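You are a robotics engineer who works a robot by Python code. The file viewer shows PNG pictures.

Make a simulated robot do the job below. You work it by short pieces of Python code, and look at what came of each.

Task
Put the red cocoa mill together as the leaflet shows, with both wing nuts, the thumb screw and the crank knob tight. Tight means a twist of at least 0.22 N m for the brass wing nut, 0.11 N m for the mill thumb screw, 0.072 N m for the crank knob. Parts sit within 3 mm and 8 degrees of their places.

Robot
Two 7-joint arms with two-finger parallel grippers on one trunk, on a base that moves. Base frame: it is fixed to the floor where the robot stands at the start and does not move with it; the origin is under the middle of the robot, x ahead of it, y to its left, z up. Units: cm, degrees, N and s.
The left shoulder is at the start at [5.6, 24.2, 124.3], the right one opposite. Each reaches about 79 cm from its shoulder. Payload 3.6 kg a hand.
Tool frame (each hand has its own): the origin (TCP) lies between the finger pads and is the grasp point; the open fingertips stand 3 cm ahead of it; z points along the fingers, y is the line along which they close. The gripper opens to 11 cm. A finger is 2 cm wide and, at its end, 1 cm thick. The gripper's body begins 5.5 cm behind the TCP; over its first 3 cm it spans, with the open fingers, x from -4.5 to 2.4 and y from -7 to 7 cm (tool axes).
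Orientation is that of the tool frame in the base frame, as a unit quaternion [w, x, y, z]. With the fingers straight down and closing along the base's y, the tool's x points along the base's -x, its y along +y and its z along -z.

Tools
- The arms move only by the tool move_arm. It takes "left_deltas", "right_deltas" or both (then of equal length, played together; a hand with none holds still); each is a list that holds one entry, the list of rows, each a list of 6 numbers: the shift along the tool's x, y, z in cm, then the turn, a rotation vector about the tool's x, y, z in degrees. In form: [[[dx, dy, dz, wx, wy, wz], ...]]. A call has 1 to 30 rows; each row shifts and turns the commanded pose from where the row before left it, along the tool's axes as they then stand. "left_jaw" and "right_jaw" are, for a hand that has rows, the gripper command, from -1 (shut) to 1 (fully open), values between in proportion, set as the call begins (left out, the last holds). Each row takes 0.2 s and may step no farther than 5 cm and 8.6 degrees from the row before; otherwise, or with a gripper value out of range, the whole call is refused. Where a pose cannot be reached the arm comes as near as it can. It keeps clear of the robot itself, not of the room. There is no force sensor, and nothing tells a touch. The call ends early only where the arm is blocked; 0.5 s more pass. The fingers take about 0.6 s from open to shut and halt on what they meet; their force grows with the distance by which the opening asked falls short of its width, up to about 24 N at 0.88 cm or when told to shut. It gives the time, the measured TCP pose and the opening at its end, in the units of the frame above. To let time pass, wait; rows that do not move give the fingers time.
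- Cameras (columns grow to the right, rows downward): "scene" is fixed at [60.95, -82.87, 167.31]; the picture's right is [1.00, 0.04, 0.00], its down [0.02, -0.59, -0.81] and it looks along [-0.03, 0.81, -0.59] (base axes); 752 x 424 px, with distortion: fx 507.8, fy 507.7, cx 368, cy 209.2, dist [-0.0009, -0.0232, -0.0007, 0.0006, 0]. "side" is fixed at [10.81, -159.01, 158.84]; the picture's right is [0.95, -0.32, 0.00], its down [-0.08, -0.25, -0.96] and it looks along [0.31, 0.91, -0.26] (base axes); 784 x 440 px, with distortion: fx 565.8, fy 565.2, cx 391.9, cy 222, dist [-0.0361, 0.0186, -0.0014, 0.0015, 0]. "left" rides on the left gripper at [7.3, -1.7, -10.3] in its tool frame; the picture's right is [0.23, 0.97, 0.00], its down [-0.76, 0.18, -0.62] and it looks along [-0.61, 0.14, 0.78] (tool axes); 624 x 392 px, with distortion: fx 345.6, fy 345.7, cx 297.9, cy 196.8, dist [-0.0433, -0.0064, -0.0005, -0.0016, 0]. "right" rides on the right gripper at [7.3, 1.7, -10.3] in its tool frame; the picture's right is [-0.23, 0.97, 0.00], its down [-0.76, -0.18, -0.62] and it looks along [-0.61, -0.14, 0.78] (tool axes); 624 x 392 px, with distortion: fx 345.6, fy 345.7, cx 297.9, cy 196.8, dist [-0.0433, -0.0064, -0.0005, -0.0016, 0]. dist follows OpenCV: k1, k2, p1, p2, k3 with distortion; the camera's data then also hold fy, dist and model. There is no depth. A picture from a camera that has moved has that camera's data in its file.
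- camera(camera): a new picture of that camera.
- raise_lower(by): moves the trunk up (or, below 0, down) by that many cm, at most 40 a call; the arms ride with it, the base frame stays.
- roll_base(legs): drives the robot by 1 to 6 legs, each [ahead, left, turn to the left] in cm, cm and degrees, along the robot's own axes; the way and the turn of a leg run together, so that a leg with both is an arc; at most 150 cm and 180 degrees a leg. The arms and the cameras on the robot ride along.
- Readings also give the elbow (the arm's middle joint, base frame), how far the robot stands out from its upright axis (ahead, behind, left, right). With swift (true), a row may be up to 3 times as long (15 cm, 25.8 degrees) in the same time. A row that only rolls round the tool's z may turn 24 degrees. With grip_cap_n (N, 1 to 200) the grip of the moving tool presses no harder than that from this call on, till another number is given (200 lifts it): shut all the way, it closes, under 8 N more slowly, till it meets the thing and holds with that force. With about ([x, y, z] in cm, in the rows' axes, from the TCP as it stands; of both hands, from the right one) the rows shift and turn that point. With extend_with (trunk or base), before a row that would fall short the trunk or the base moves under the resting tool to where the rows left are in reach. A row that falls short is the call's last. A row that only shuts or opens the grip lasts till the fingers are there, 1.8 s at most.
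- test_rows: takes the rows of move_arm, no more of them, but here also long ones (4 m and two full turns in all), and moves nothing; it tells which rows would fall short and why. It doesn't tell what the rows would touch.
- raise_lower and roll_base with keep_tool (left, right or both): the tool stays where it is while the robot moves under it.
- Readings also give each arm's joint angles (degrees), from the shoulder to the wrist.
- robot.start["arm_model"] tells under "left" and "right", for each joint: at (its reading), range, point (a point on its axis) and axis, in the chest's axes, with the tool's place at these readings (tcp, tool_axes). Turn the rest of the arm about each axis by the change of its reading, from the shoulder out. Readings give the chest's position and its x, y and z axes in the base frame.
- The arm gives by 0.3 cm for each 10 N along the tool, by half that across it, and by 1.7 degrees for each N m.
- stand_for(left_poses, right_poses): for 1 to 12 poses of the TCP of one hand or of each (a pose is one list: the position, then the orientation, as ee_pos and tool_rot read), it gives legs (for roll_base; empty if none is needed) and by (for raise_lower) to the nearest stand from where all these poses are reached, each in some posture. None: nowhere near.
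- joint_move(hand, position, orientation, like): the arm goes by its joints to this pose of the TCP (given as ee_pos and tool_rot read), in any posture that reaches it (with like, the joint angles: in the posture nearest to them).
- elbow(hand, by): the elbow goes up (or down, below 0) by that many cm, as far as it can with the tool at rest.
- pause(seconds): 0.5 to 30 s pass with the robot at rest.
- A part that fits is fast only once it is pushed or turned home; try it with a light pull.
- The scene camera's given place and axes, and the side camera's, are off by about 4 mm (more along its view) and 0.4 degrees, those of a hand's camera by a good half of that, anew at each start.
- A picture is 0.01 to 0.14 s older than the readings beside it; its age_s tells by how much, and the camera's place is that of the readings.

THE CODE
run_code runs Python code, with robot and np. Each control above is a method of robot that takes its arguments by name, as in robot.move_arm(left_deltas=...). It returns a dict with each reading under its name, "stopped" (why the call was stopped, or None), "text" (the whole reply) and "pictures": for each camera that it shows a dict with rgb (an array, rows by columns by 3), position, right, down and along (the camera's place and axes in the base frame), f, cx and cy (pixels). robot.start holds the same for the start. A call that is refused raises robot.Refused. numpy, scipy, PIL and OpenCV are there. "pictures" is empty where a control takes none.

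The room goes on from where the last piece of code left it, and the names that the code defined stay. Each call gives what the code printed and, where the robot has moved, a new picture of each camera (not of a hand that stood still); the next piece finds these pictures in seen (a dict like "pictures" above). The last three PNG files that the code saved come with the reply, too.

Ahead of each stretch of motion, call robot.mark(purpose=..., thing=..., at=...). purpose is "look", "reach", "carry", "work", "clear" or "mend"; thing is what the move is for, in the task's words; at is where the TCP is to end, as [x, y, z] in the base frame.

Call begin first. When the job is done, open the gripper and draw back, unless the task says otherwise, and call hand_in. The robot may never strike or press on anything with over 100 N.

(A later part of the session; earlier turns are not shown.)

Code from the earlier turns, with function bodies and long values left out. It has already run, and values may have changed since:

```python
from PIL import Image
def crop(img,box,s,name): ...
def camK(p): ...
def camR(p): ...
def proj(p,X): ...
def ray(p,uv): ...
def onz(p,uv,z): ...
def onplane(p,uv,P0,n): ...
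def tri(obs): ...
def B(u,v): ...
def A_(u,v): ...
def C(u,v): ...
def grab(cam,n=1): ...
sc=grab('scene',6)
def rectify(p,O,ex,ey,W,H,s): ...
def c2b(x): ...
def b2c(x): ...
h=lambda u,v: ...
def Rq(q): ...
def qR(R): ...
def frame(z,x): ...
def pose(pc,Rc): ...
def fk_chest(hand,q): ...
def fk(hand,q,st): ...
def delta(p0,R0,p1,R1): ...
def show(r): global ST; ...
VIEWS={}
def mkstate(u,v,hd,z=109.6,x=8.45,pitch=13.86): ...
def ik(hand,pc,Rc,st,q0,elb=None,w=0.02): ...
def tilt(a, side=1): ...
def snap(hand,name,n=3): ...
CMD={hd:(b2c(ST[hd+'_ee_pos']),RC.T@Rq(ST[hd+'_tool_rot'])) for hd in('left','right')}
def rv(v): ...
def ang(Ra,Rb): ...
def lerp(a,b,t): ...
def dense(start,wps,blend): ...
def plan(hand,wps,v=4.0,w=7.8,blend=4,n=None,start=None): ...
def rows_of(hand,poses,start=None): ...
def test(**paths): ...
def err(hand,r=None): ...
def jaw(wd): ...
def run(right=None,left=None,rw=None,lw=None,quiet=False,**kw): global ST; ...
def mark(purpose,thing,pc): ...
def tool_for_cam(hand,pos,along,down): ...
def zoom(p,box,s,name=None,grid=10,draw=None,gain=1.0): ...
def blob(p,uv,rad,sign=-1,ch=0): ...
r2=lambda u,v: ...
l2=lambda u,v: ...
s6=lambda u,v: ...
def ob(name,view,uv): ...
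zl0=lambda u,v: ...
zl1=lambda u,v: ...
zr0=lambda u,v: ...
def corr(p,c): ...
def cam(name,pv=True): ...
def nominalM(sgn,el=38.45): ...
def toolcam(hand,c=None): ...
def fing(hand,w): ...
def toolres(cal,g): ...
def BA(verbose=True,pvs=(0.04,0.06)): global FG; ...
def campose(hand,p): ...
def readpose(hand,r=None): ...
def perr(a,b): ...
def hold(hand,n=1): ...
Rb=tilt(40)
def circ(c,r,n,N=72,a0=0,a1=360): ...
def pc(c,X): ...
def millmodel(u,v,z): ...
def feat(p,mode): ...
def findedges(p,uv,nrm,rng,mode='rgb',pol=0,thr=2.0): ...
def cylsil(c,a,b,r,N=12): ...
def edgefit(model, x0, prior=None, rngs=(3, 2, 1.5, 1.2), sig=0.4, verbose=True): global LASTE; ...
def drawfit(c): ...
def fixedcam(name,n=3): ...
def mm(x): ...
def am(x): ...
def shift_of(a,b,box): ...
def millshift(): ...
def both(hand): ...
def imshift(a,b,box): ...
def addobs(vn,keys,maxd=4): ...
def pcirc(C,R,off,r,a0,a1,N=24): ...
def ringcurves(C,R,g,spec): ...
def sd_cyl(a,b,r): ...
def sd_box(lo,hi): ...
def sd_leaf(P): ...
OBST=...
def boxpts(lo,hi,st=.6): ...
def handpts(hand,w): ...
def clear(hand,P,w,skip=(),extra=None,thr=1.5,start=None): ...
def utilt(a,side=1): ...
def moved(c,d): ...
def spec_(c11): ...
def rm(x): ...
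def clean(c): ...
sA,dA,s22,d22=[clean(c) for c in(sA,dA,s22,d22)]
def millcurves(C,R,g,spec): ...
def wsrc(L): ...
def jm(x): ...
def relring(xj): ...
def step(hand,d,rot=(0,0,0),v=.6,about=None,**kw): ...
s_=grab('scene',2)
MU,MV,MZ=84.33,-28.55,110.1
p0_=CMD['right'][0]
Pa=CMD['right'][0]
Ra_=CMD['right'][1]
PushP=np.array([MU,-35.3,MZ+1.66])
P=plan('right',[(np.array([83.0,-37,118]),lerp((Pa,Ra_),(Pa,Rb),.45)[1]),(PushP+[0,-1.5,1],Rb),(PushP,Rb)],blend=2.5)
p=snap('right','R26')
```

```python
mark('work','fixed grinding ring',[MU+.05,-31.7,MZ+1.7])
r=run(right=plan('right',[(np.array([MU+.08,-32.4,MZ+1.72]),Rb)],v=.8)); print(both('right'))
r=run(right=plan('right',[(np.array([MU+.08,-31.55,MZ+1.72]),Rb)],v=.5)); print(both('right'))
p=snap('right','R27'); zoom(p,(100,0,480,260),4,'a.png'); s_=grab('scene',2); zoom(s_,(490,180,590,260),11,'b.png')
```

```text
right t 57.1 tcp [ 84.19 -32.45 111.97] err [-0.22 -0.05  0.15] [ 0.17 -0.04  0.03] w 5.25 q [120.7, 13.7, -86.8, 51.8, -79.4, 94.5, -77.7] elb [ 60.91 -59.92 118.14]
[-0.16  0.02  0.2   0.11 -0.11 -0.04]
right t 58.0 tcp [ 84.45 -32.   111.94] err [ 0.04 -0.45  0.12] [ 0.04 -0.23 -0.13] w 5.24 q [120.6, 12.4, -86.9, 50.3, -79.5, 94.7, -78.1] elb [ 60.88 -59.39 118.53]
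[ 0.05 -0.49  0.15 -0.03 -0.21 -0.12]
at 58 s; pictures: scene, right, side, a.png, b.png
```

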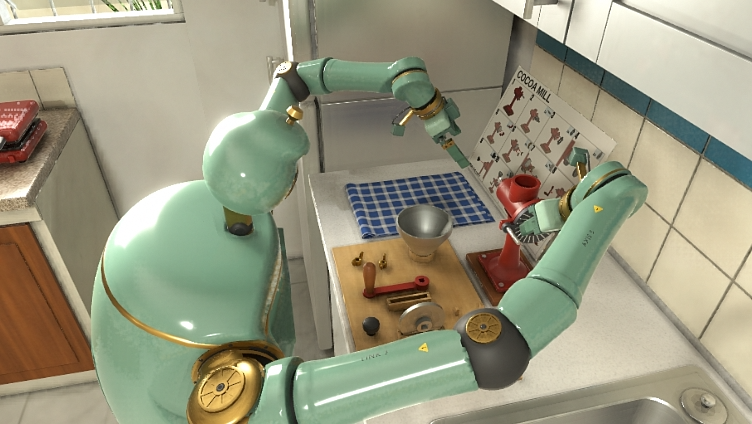

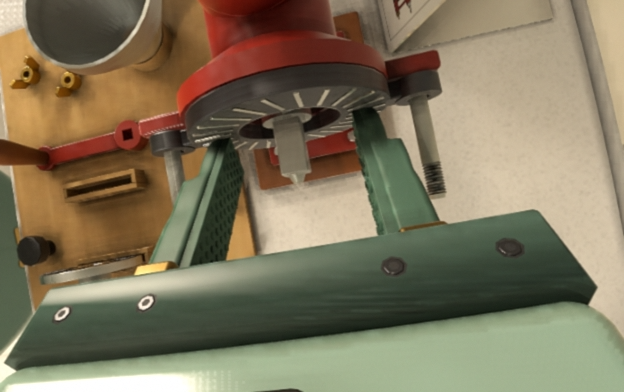

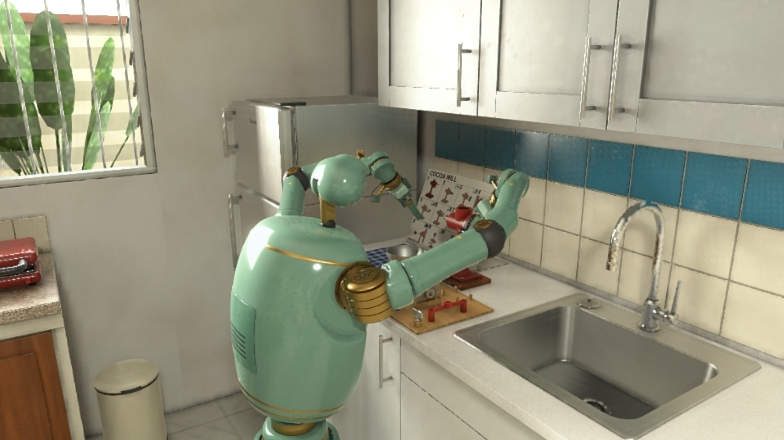

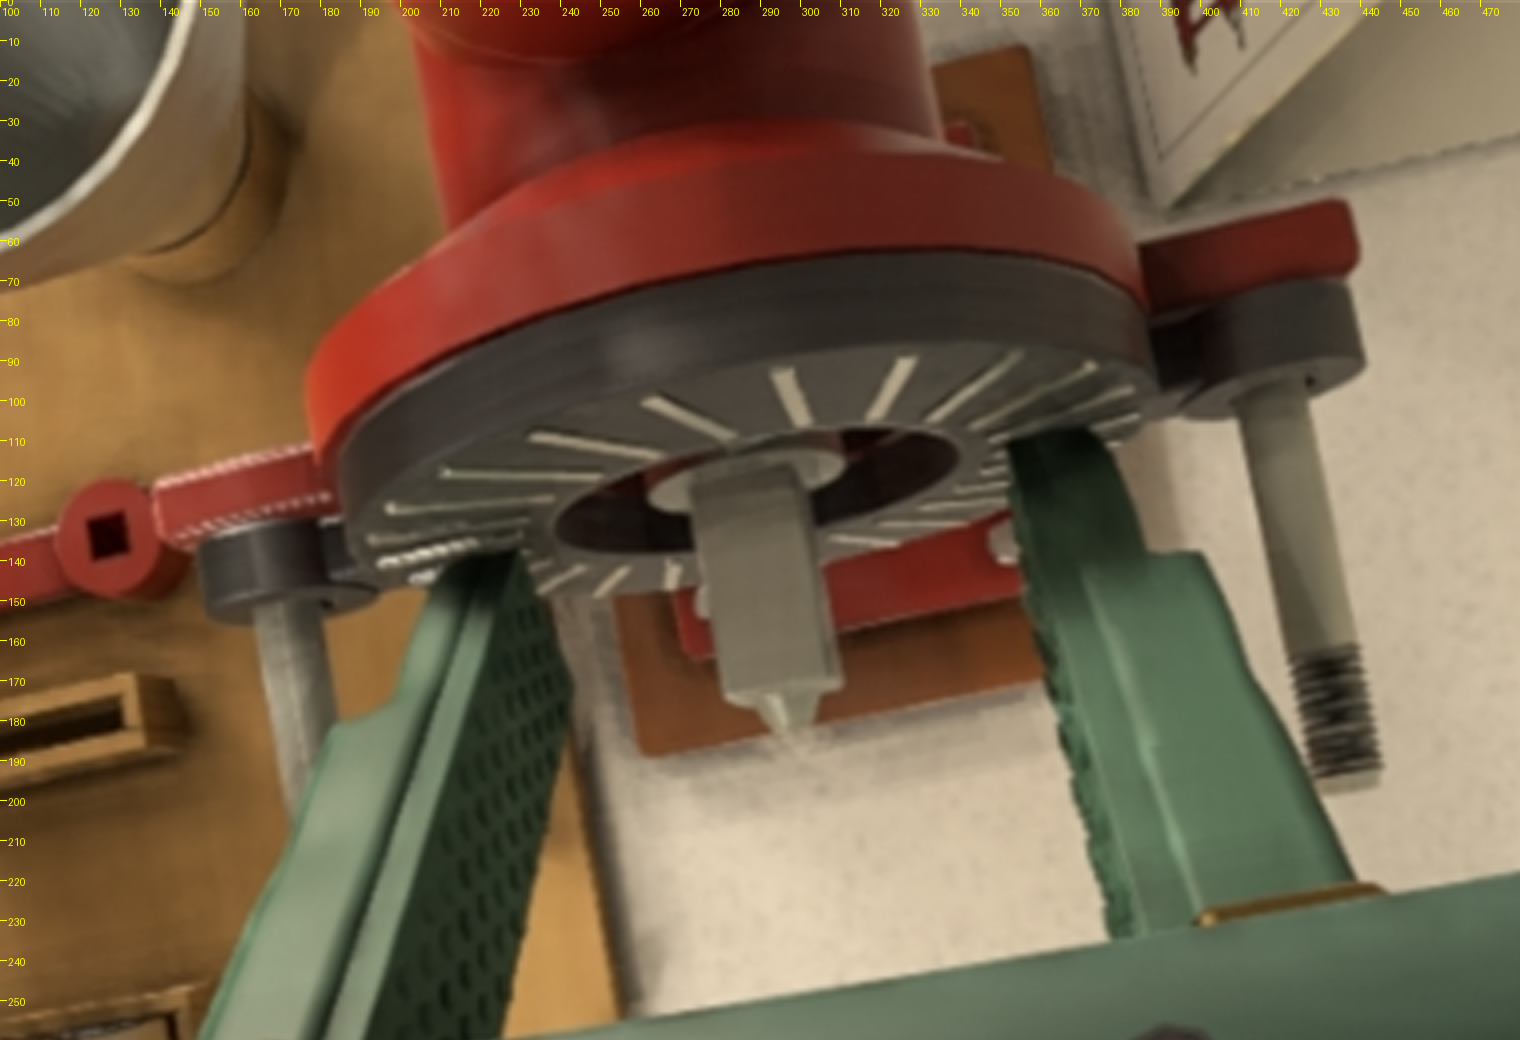

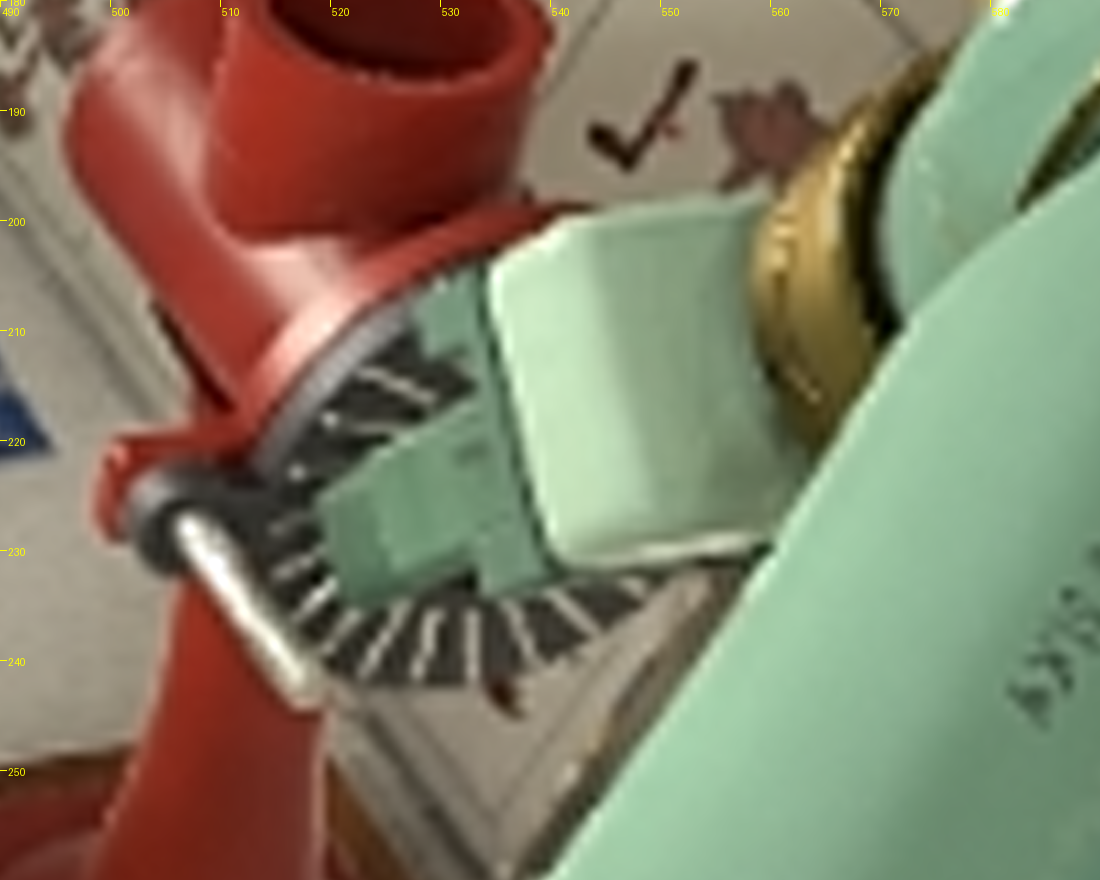

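```python
addobs('R26',['crank','n1','n2']); addobs('R27',['crank','n1','n2']); addobs('R20',['crank','n2'])
BA(['crank','bC'],pvs=(.06,.07))
c3,c4,c8,c6,c19,c20,cs,c26,c27,c22,c15,cL2=[cam(k) for k in('R3','R4','R8','R6','R19','R20','sc','R26','R27','R22','R15','L2')]
print(b2c(tri([(c3,np.array([96.2,37.8])),(c8,np.array([71.7,118.5])),(cs,s6(535,547))])[0]))
def seg(C,R,a,b,N=10,m=.15): a=np.array(a,float);b=np.array(b,float); return np.array(C)+np.linspace(a+(b-a)*m,b-(b-a)*m,N)@R.T
def disccurves(C,R,g,spec):
    rh,lh,Ro,t,hs,cone=g; L=[]
    D={'hub':((0,0,0),rh),'hubb':((0,lh,0),rh),'out':((0,lh+cone,0),Ro),'outb':((0,lh+cone+t,0),Ro)}
    for c,k,a0,a1,*o in spec:
        o=dict(o[0]) if o else {}; o['src']=c.get('src',c)
        if k in D: L.append((c,pcirc(C,R,D[k][0],D[k][1],a0,a1),o))
        elif k=='hubsil':
            X=cylsil(c,C+R@[0,.1,0],C+R@[0,lh-.1,0],rh,8); L+=[(c,X[i],o) for i in a0]
        else:
            y=0 if k=='sq' else lh+cone+t; Q=[[-hs,y,hs],[hs,y,hs],[hs,y,-hs],[-hs,y,-hs]]
            for i in a0: L.append((c,seg(C,R,Q[i],Q[(i+1)%4]),o))
    return L
def dm(x):
    m3,m4,m8,m19=[moved(c,x[12+3*i:15+3*i]) for i,c in enumerate((c3,c4,c8,c19))]
    return disccurves(x[:3],rv(x[3:6]),x[6:12],[(m3,'hub',170,260),(m3,'hub',-40,60),(m3,'hubb',30,130),(m3,'sq',(0,1,3),0),(m4,'sq',(0,1,3),0),(m4,'hubb',20,110),(m4,'hub',-30,50),(m8,'sq',(0,1,3),0),(m8,'hubb',20,110),(m8,'hub',20,80),(m8,'outb',20,80),(m8,'out',30,75),(m8,'out',205,225),(m3,'out',170,215),
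       (cs,'outb',20,160),(cs,'hub',200,340),(m19,'out',60,150),(m19,'outb',170,200),(m19,'sqb',(1,3),0),(c15,'outb',20,130)])
xd=edgefit(dm,[61.95,-36.4,96.0,0,0,0, 1.45,1.1,4.3,.8,.6,.2]+[0]*12,[.5]*3+[3,5,2]+[.3,.4,.3,.3,.1,.4]+[.03]*12,rngs=(5,4,3,2,1.5,1.2))
zoom(c8,(0,20,200,160),6,'a.png',draw=drawfit(c8)); zoom(c3,(0,0,200,80),6,'b.png',draw=drawfit(c3)); zoom(c19,(380,0,480,160),6,'c.png',draw=drawfit(c19))
```

```text
R26 {'crank': [0.6, 2.3], 'n1': [0.4, 2.2], 'n2': [0.4, 2.0]}
R27 {'crank': [0.8, 1.8], 'n1': [1.0, 1.9], 'n2': [0.9, 1.8]}
R20 {'crank': [-1.1, -0.9], 'n2': [-0.7, -1.4]}
right [ 0.19 -0.04 -0.48 -0.41 -0.16  0.33] +- [0.02 0.04 0.07 0.07 0.06 0.06]
left [ 0.05  0.22  0.57 -0.15  0.06 -0.03] +- [0.02 0.04 0.07 0.09 0.06 0.06]
sc [-0.1  -0.04  1.21  0.01  0.15  0.21] +- [0.24 0.26 0.23 0.14 0.13 0.15]
sd [ 0.13  0.15 -0.21 -0.2  -0.18  0.17] +- [0.33 0.35 0.52 0.13 0.11 0.19]
FG [ 0.94  0.1   2.94  2.32 -6.52  4.6   2.54] rms 0.687831098582072
bC [ 62.47 -43.88  96.03] +- [0.03 0.04 0.07] {'sc': 0.2, 'R2': 0.4, 'L2': 0.4, 'sd': 0.2, 'R0': 0.2, 'R3': 0.4, 'R4': 0.2, 'R8': 0.1, 'R6': 0.1, 'R19': 0.0}
crank [ 65.88 -22.53  93.43] +- [0.04 0.03 0.08] {'L2': 0.2, 'R2': 0.9, 'L0': 0.2, 'R0': 0.3, 'R12': 0.1, 'R13': 0.1, 'R14': 0.4, 'R15': 0.2, 'R16': 0.1, 'R17': 0.1, 'R19': 0.1, 'R26': 0.4, 'R27': 0.2, 'R20': 0.2}
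cost 124.23471188627258 dof 215
[ 61.9  -36.5   96.08]
fit [61.754, -36.411, 95.799, -2.381, -2.203, 0.743, 1.393, 1.124, 4.151, 0.776, 0.63, 0.051, 0.012, -0.013, -0.037, 0.046, 0.034, -0.034, 0.006, 0.03, 0.008, -0.031, -0.137, 0.051] 
 +- [0.02, 0.015, 0.028, 0.215, 0.795, 0.187, 0.008, 0.009, 0.016, 0.012, 0.005, 0.011, 0.02, 0.021, 0.023, 0.023, 0.018, 0.022, 0.022, 0.018, 0.023, 0.022, 0.021, 0.029] 
 res [(24, -0.37, 0.48), (24, 0.14, 0.13), (24, -0.04, 0.52), (10, 0.01, 0.22), (10, 0.06, 0.29), (10, 0.02, 0.03), (10, -0.07, 0.26), (9, 0.08, 0.16), (10, -0.04, 0.11), (17, 0.07, 0.19), (24, 0.06, 0.27), (10, -0.31, 0.21), (9, 0.23, 0.21), (10, 0.08, 0.18), (21, -0.14, 0.56), (21, -0.8, 0.51), (24, 0.21, 0.4), (18, -0.03, 0.6), (21, -0.11, 0.58), (16, 0.55, 0.34), (21, 0.02, 0.57), (16, -0.03, 0.76), (16, 0.5, 0.52), (19, 0.46, 0.65), (7, 0.12, 0.26), (10, 0.06, 0.08), (8, -0.71, 0.45)]
at 58 s; pictures: a.png, b.png, c.png
```

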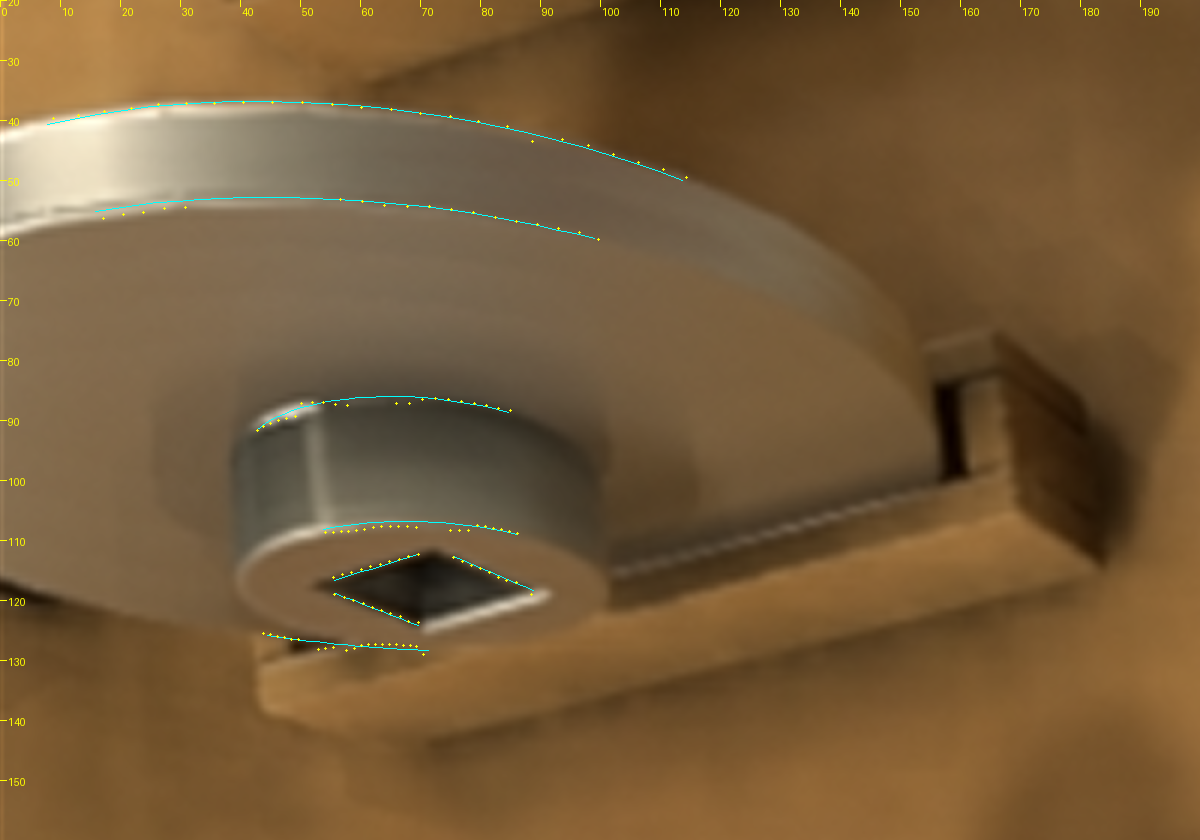

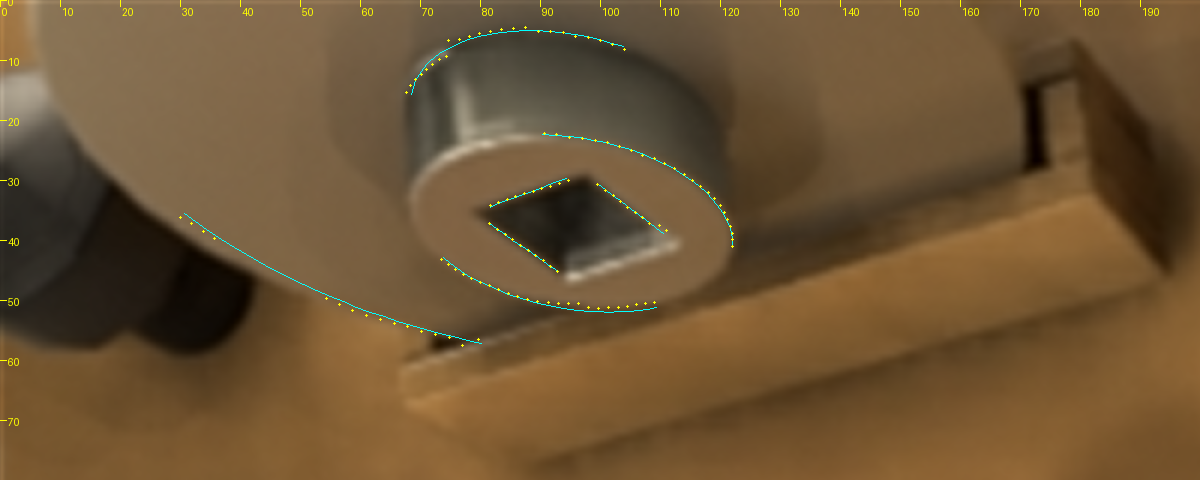

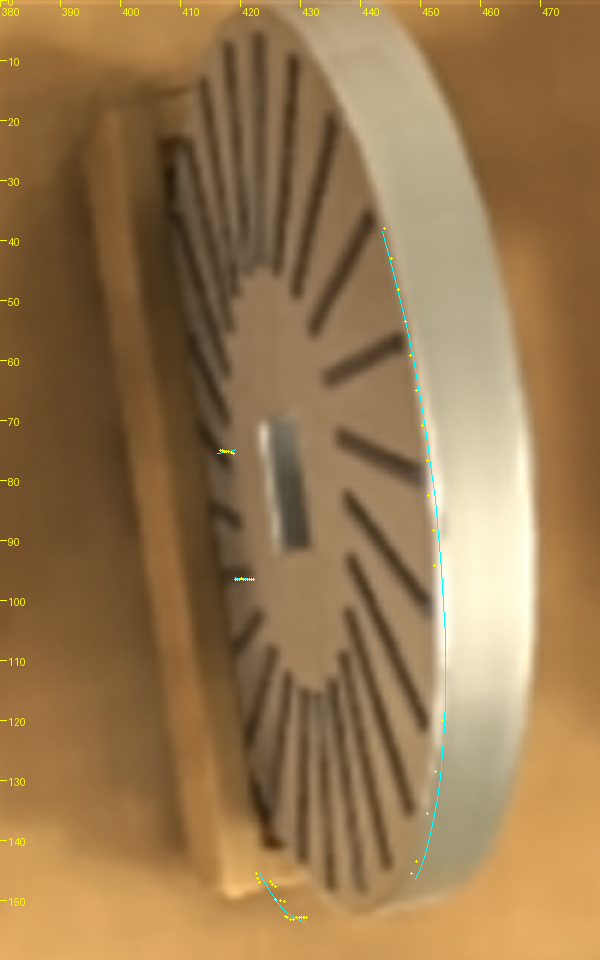

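```python
a_=zoom(sc,(385,290,465,350),8); b_=zoom(sA,(385,290,465,350),8); s_=grab('scene',2); c_=zoom(s_,(385,290,465,350),8)
im=Image.new('RGB',(1280,960)); im.paste(a_,(0,0)); im.paste(b_,(640,0)); im.paste(c_,(0,480)); im.save('a.png')
def dall(c): return [(pc(c,X),(0,255,255),'line') for c_,X,o in disccurves(xd[:3],rv(xd[3:6]),xd[6:12],[(c,k,0,360) for k in('hub','hubb','out','outb')]+[(c,'sq',(0,1,2,3),0),(c,'sqb',(0,1,2,3),0)])]
ims=[zoom(cam('R9'),(0,150,200,260),3.2,draw=dall(cam('R9'))),zoom(cam('R11'),(0,150,200,260),3.2,draw=dall(cam('R11'))),zoom(c15,(0,150,200,260),3.2,draw=dall(c15)),zoom(c26,(0,180,200,290),3.2,draw=dall(c26))]
im=Image.new('RGB',(1280,704))
for i,a_ in enumerate(ims): im.paste(a_,(640*(i%2),352*(i//2)))
im.save('b.png'); zoom(c20,(390,0,540,210),5,'c.png',draw=dall(c20))
```

```text
at 58 s; pictures: a.png, b.png, c.png
```

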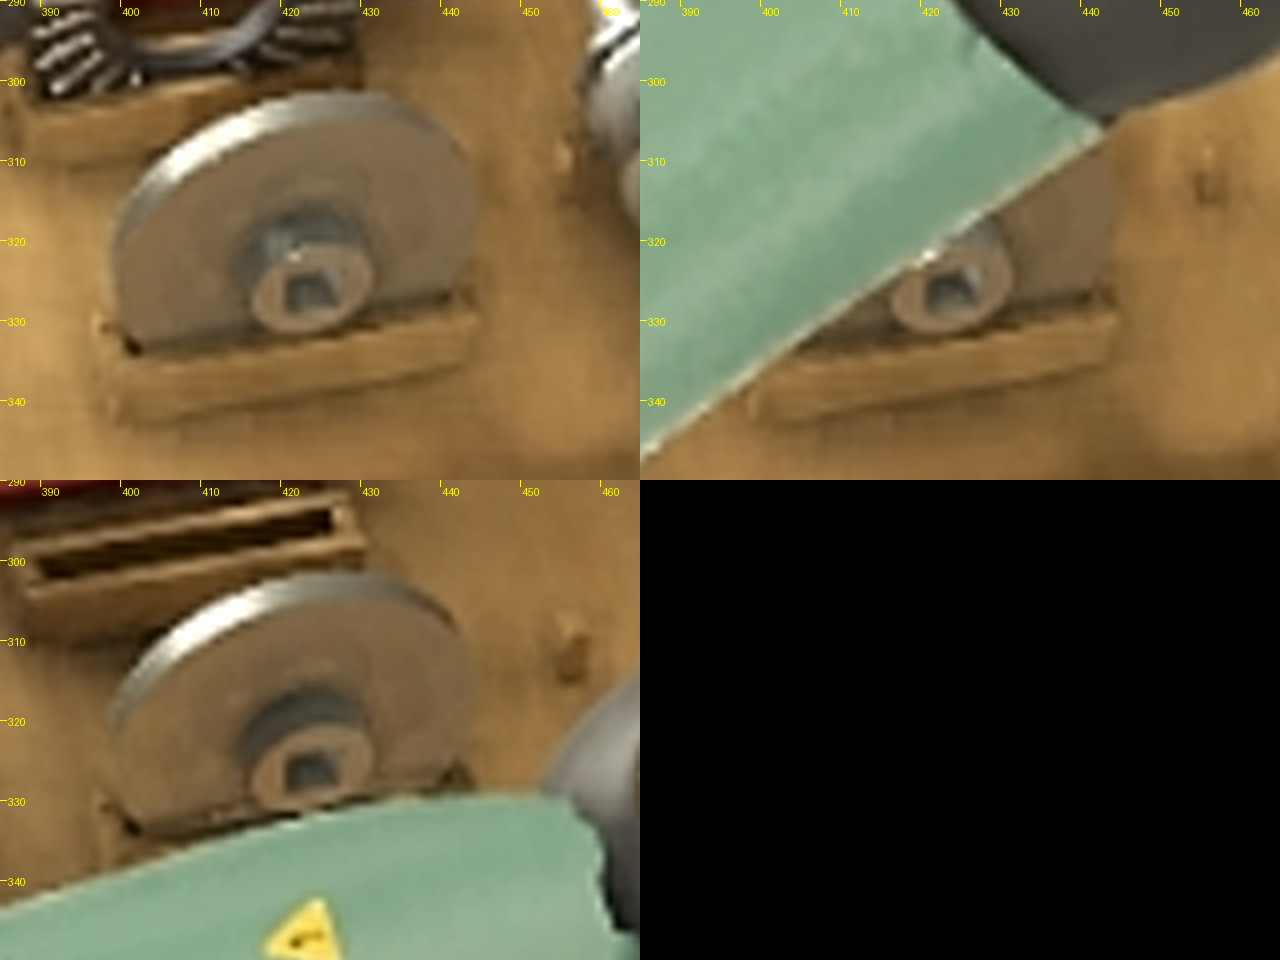

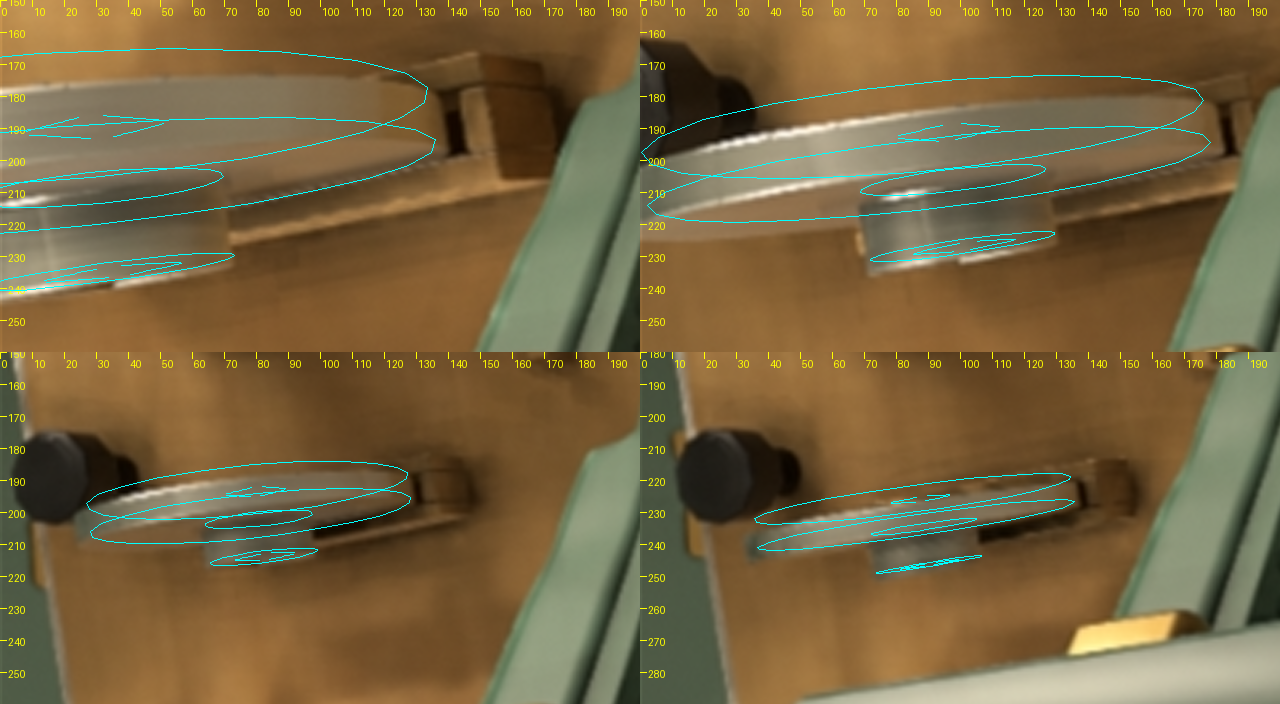

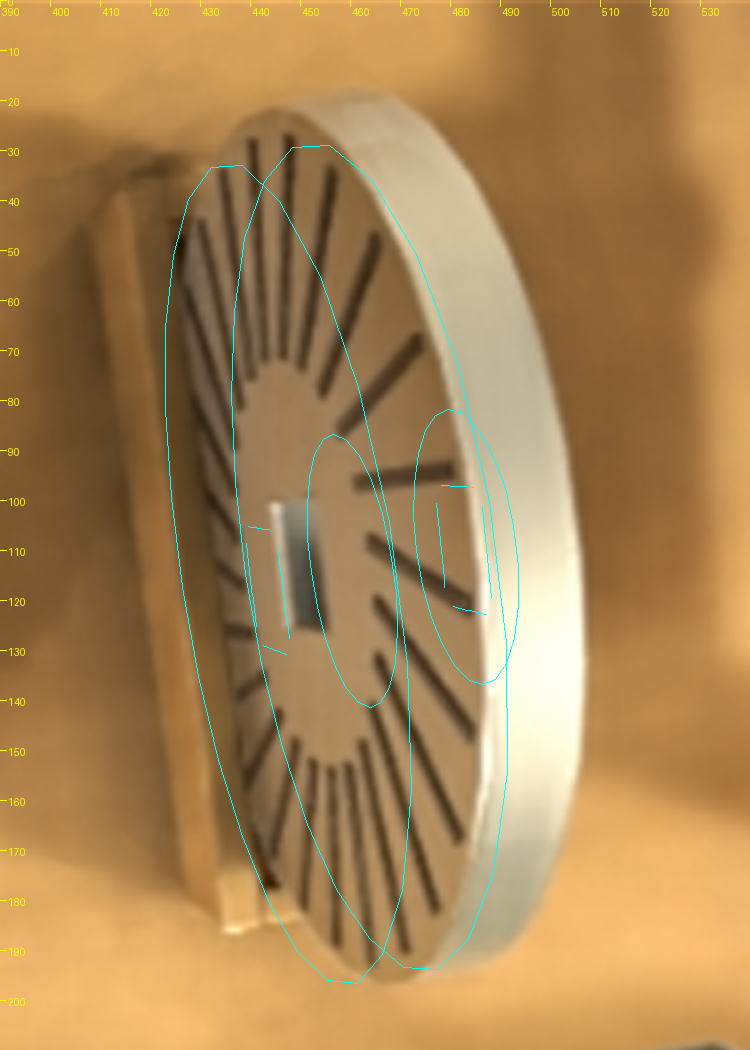

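```python
c9,c11=cam('R9'),cam('R11')
def dm(x):
    m3,m4,m8,m19,m20,m11=[moved(c,x[12+3*i:15+3*i]) for i,c in enumerate((c3,c4,c8,c19,c20,c11))]
    return disccurves(x[:3],rv(x[3:6]),x[6:12],[(m3,'hub',170,260),(m3,'hub',-40,60),(m3,'hubb',30,90),(m3,'sq',(0,1,3),0),(m4,'sq',(0,1,3),0),(m4,'hubb',20,90),(m4,'hub',-30,50),(m8,'sq',(0,1,3),0),(m8,'hubb',20,70),(m8,'outb',20,80),(m8,'out',195,215),(m3,'out',170,215),
       (cs,'outb',20,160),(m19,'out',60,150),(m19,'outb',170,200),(m19,'sqb',(1,2,3),0),(m20,'out',20,150),(m20,'outb',160,200),(m20,'outb',-20,10),(m20,'sqb',(1,2,3),0),(m11,'outb',20,90),(m11,'hub',20,150),(c15,'outb',20,130)])
xd=edgefit(dm,[61.92,-36.52,96.05,1.5,0,0.3, 1.4,1.1,4.35,.75,.62,0]+[0]*18,[.5]*3+[3,5,2]+[.3,.4,.3,.3,.1,.1]+[.03]*15+[.08]*3,rngs=(5,4,3,2,1.5,1.2))
zoom(c8,(0,20,200,160),5,'a.png',draw=drawfit(c8)); zoom(c20,(390,0,540,210),4,'b.png',draw=drawfit(c20))
def sqcurves(C,R,hs,spec):
    L=[]
    for c,sx,sz,y0,y1 in spec: L.append((c,seg(C,R,[sx*hs,y0,sz*hs],[sx*hs,y1,sz*hs],12,0),{'src':c.get('src',c)}))
    return L
zoom(c27,(250,95,340,200),9,'c.png')
```

```text
fit [61.95, -36.589, 96.131, -0.532, -0.484, 0.322, 1.397, 1.088, 4.272, 0.745, 0.621, 0.021, 0.01, 0.02, 0.004, -0.005, 0.027, 0.026, -0.015, -0.011, 0.026, 0.016, 0.057, 0.005, -0.003, 0.004, -0.013, -0.059, 0.066, 0.012] 
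 +- [0.016, 0.012, 0.024, 0.113, 0.652, 0.086, 0.008, 0.008, 0.009, 0.01, 0.004, 0.012, 0.02, 0.02, 0.022, 0.022, 0.018, 0.022, 0.021, 0.017, 0.022, 0.017, 0.016, 0.027, 0.016, 0.017, 0.025, 0.051, 0.014, 0.052] 
 res [(24, -0.02, 0.19), (24, 0.0, 0.1), (24, -0.03, 0.22), (10, 0.11, 0.09), (10, -0.01, 0.31), (10, 0.0, 0.04), (10, 0.03, 0.09), (10, -0.02, 0.14), (10, 0.03, 0.07), (21, 0.01, 0.14), (24, 0.0, 0.18), (10, -0.08, 0.09), (9, -0.01, 0.32), (10, 0.09, 0.1), (22, 0.16, 0.66), (23, -0.06, 0.23), (22, 0.08, 0.59), (24, 0.17, 0.4), (24, 0.27, 0.26), (24, -0.01, 0.39), (22, 0.08, 0.35), (9, -0.37, 0.25), (10, 0.02, 0.11), (10, -0.14, 0.07), (24, 0.05, 0.28), (23, -0.06, 0.24), (23, -0.22, 0.56), (10, 0.66, 0.32), (10, -0.21, 0.07), (10, 0.82, 0.08), (24, 0.05, 0.13), (19, -0.06, 0.43), (24, 0.29, 0.28)]
at 58 s; pictures: a.png, b.png, c.png
```

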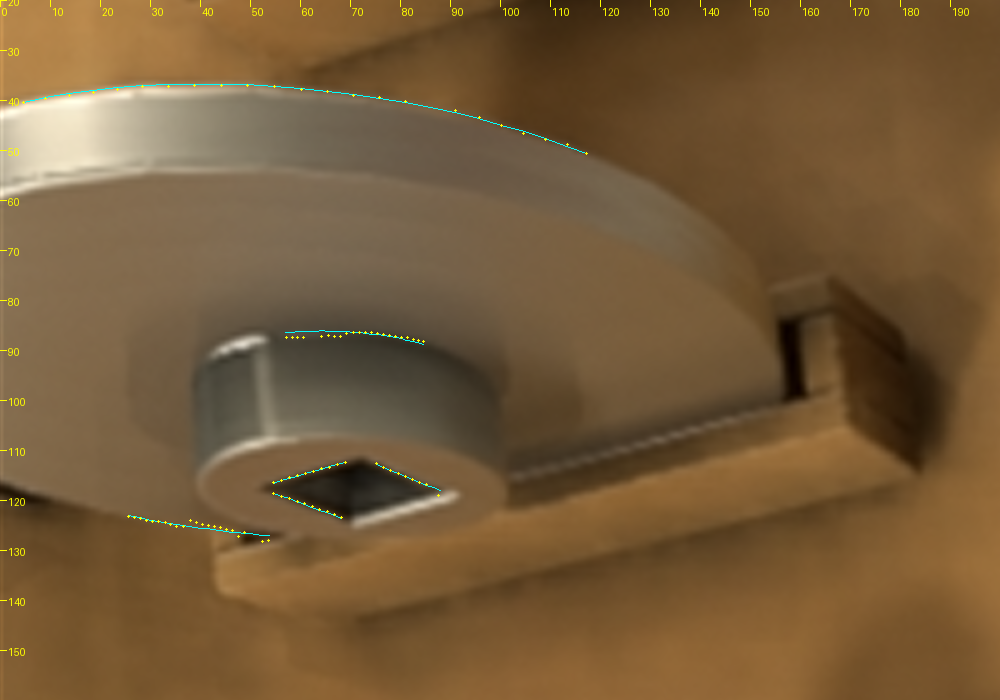

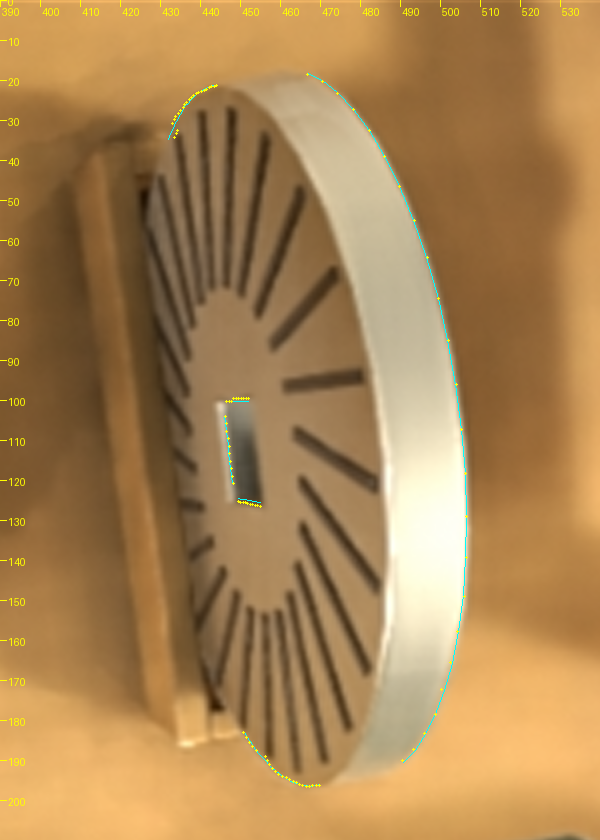

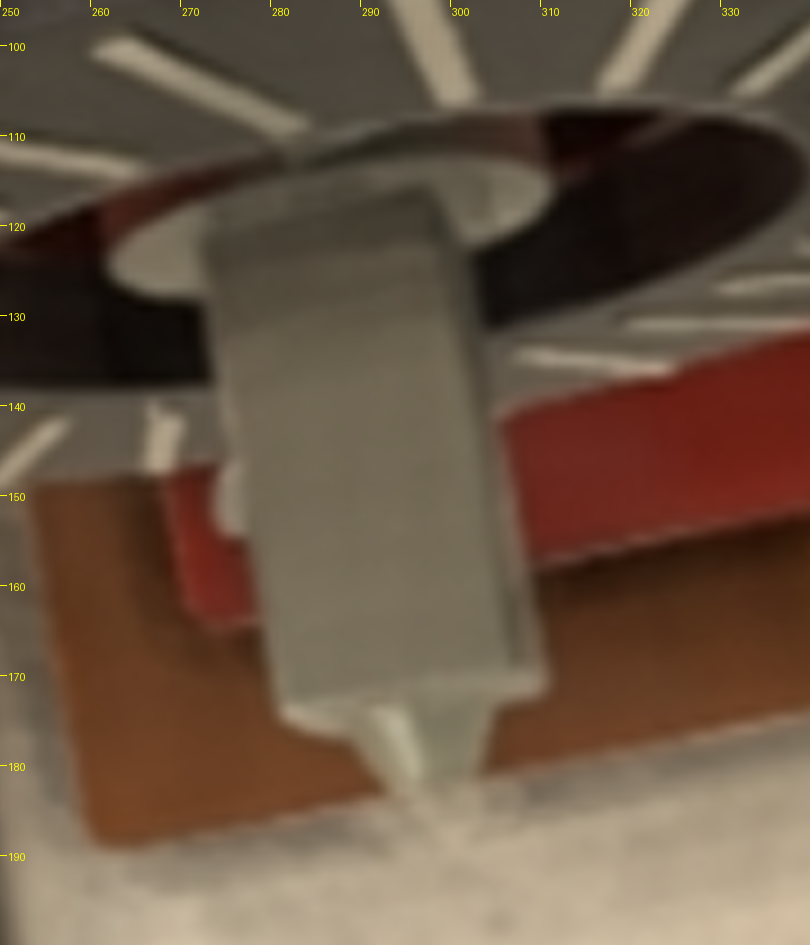

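```python
c23=cam('R23'); MG=[2.125,4.49,.372,5.6]
def qm(x):
    R0=rv([0,0,.2]); Cm=x[:3]; m27,m22=moved(c27,x[8:11]),moved(c22,x[11:14]); ms=moved(sA,x[14:17])
    Cq=Cm+R0@[x[3],0,x[4]]; R=R0@rv([0,x[5],0]); hs=x[6]; e=x[7]
    L=millcurves(Cm,R0,MG,[(m27,'s-',1.2,2.6),(m27,'s+',1.2,3.4),(m22,'s+',1,3.4),(m22,'bore',-30,20),(m22,'bore',130,230),(m22,'fl',-50,-20),(ms,'bore',90,250,{'mode':'r'}),(ms,'fl',240,330)])
    L+=sqcurves(Cq,R,hs,[(m27,-1,1,-1.6,-2.8),(m27,1,-1,-1.3,-2.8),(m22,-1,-1,-1.3,-2.7),(m22,1,1,-1.5,-2.7)])
    L+=[(m27,seg(Cq,R,[hs,-1.8,hs],[hs,-2.8,hs],10,0),{'src':c27,'rs':.6}),(m27,seg(Cq,R,[-hs,e,hs],[hs,e,hs],10),{'src':c27})]
    return L
xq=edgefit(qm,[MU,MV,MZ,0,-.03,-2,.55,-2.95]+[0]*9,[.1,.1,.1,.1,.1,5,.1,.2]+[.05]*3+[.1]*3+[.15]*3,rngs=(4,3,2,1.5,1.2))
zoom(c27,(250,95,340,200),8,'a.png',draw=drawfit(c27)); zoom(c22,(160,110,270,210),8,'b.png',draw=drawfit(c22))
OBST['ringon']=sd_cyl([MU,-29.3,MZ],[MU,MV,MZ],4.5); OBST['ringonears']=sd_box([MU-6.6,-29.3,MZ-1],[MU+6.6,MV,MZ+1])
OBST['disc']=sd_cyl([61.95,-35.5,96.1],[61.95,-34.73,96.1],4.3); OBST['dischub']=sd_cyl([61.95,-36.6,96.1],[61.95,-35.5,96.1],1.4)
Gd=np.array([61.93,-38.27,97.78])
P=plan('right',[(np.array([MU,-39,112.2]),Rb),(np.array([66,-42,104.5]),Rb),(Gd-3*Rb[:,2],Rb)],blend=3)
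clear('right',P,4.4); test(right=P)
```

```text
fit [84.381, -28.506, 110.138, -0.044, -0.17, 5.037, 0.642, -3.053, -0.017, 0.006, 0.002, 0.035, -0.077, -0.036, -0.043, 0.017, -0.017] 
 +- [0.04, 0.064, 0.041, 0.012, 0.09, 0.331, 0.005, 0.078, 0.04, 0.049, 0.04, 0.04, 0.064, 0.046, 0.081, 0.108, 0.099] 
 res [(16, 0.17, 0.15), (13, 0.04, 0.31), (16, -0.16, 0.06), (16, 0.37, 0.1), (16, -0.28, 0.07), (16, 0.18, 0.07), (30, 0.14, 0.24), (30, -0.38, 0.15), (23, 0.09, 0.17), (30, -0.01, 0.29), (23, -0.03, 0.34), (11, -0.03, 0.2), (12, -0.04, 0.24), (12, 0.09, 0.37), (12, 0.38, 0.11), (9, -0.19, 0.1), (7, 0.04, 0.81)]
clear {('finger', 'barrel'): (1.05, 0.0), ('finger', 'flange'): (1.05, 0.0), ('finger', 'ears'): (1.05, 0.0), ('finger', 'stud1'): (1.33, 0.5), ('finger', 'stud2'): (1.07, 0.0), ('finger', 'augsq'): (1.47, 0.0), ('finger', 'ringon'): (0.35, 0.0), ('finger', 'ringonears'): (0.35, 0.0)}
{'right': 10} every row is in reach
at 58 s; pictures: scene, side, a.png, b.png
```

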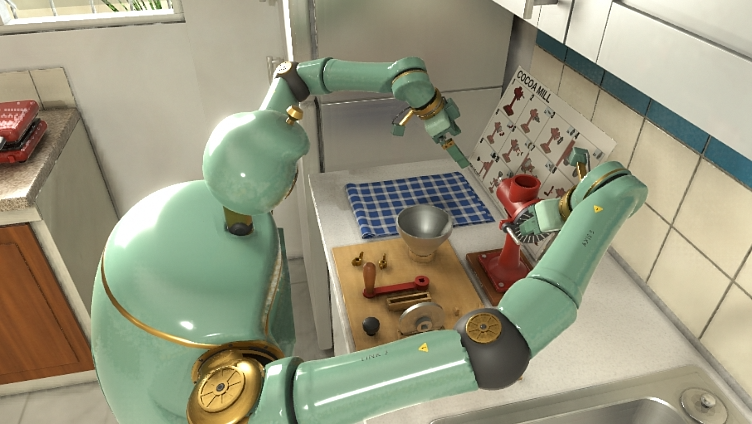

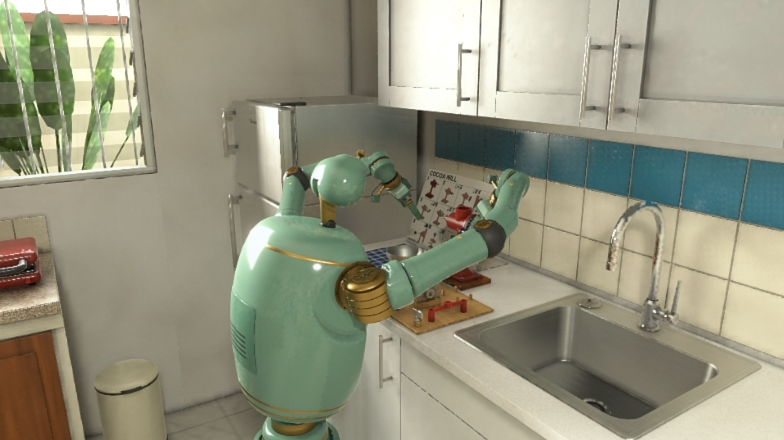

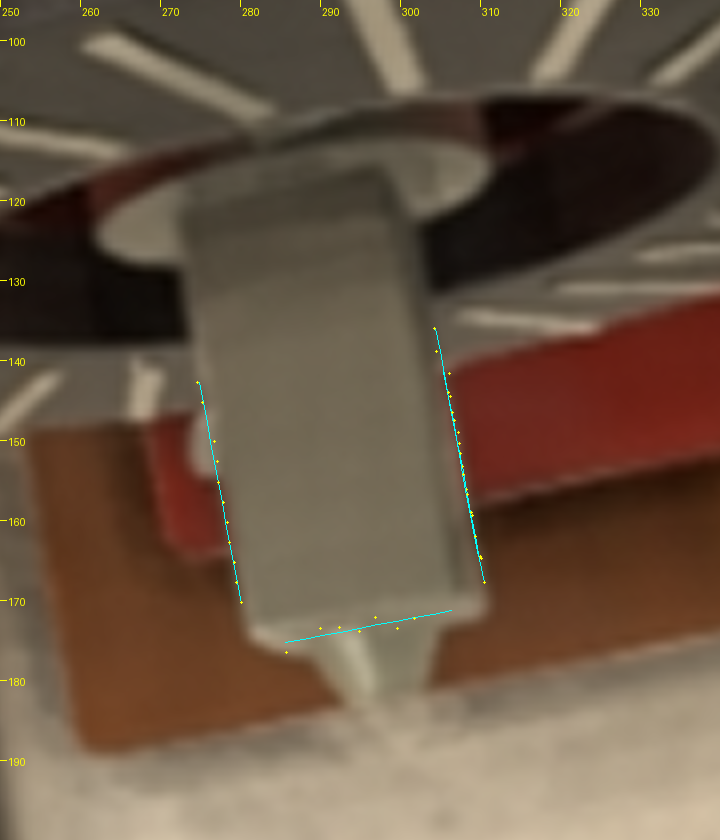

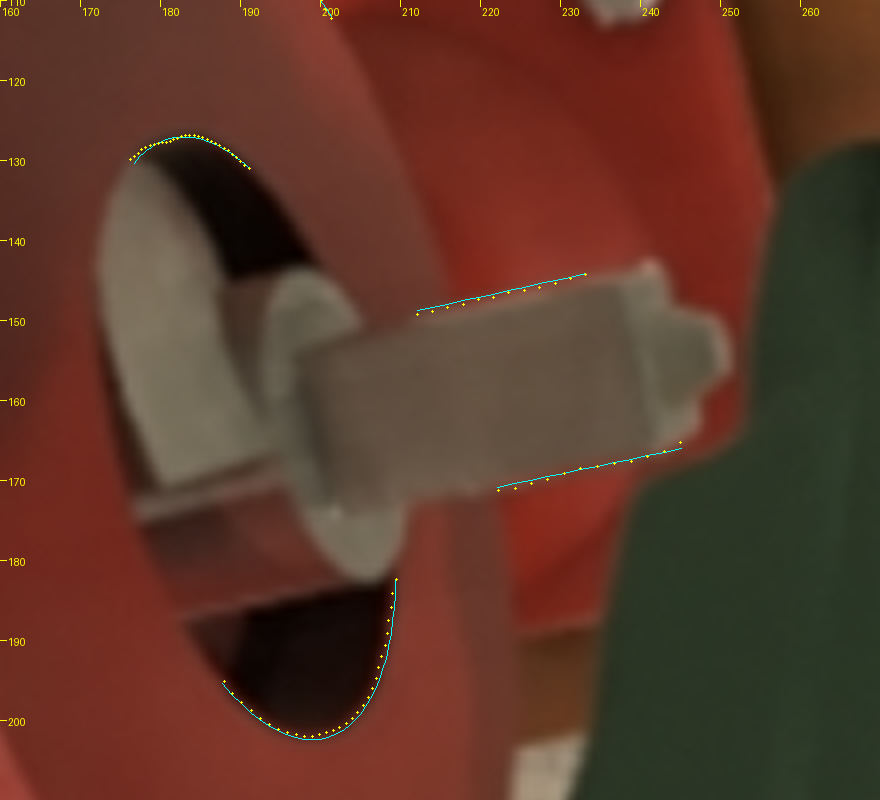

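```python
mark('reach','turning grinding disc',Gd)
r=run(right=P,rw=4.4); print(both('right'))
p=snap('right','R28'); c28=cam('R28'); zoom(p,(150,0,450,260),4,'a.png',draw=dall(c28))
```

```text
right t 60.6 tcp [ 61.94 -40.28 100.23] err [ 0.01 -0.08  0.15] [ 0.06 -0.07 -0.08] w 4.42 q [110.3, 55.1, -85.7, 129.3, -87.3, 66.4, -36.9] elb [ 51.54 -79.1  111.9 ]
[-0.09 -0.1   0.19 -0.02 -0.13 -0.02]
at 61 s; pictures: scene, right, side, a.png
```

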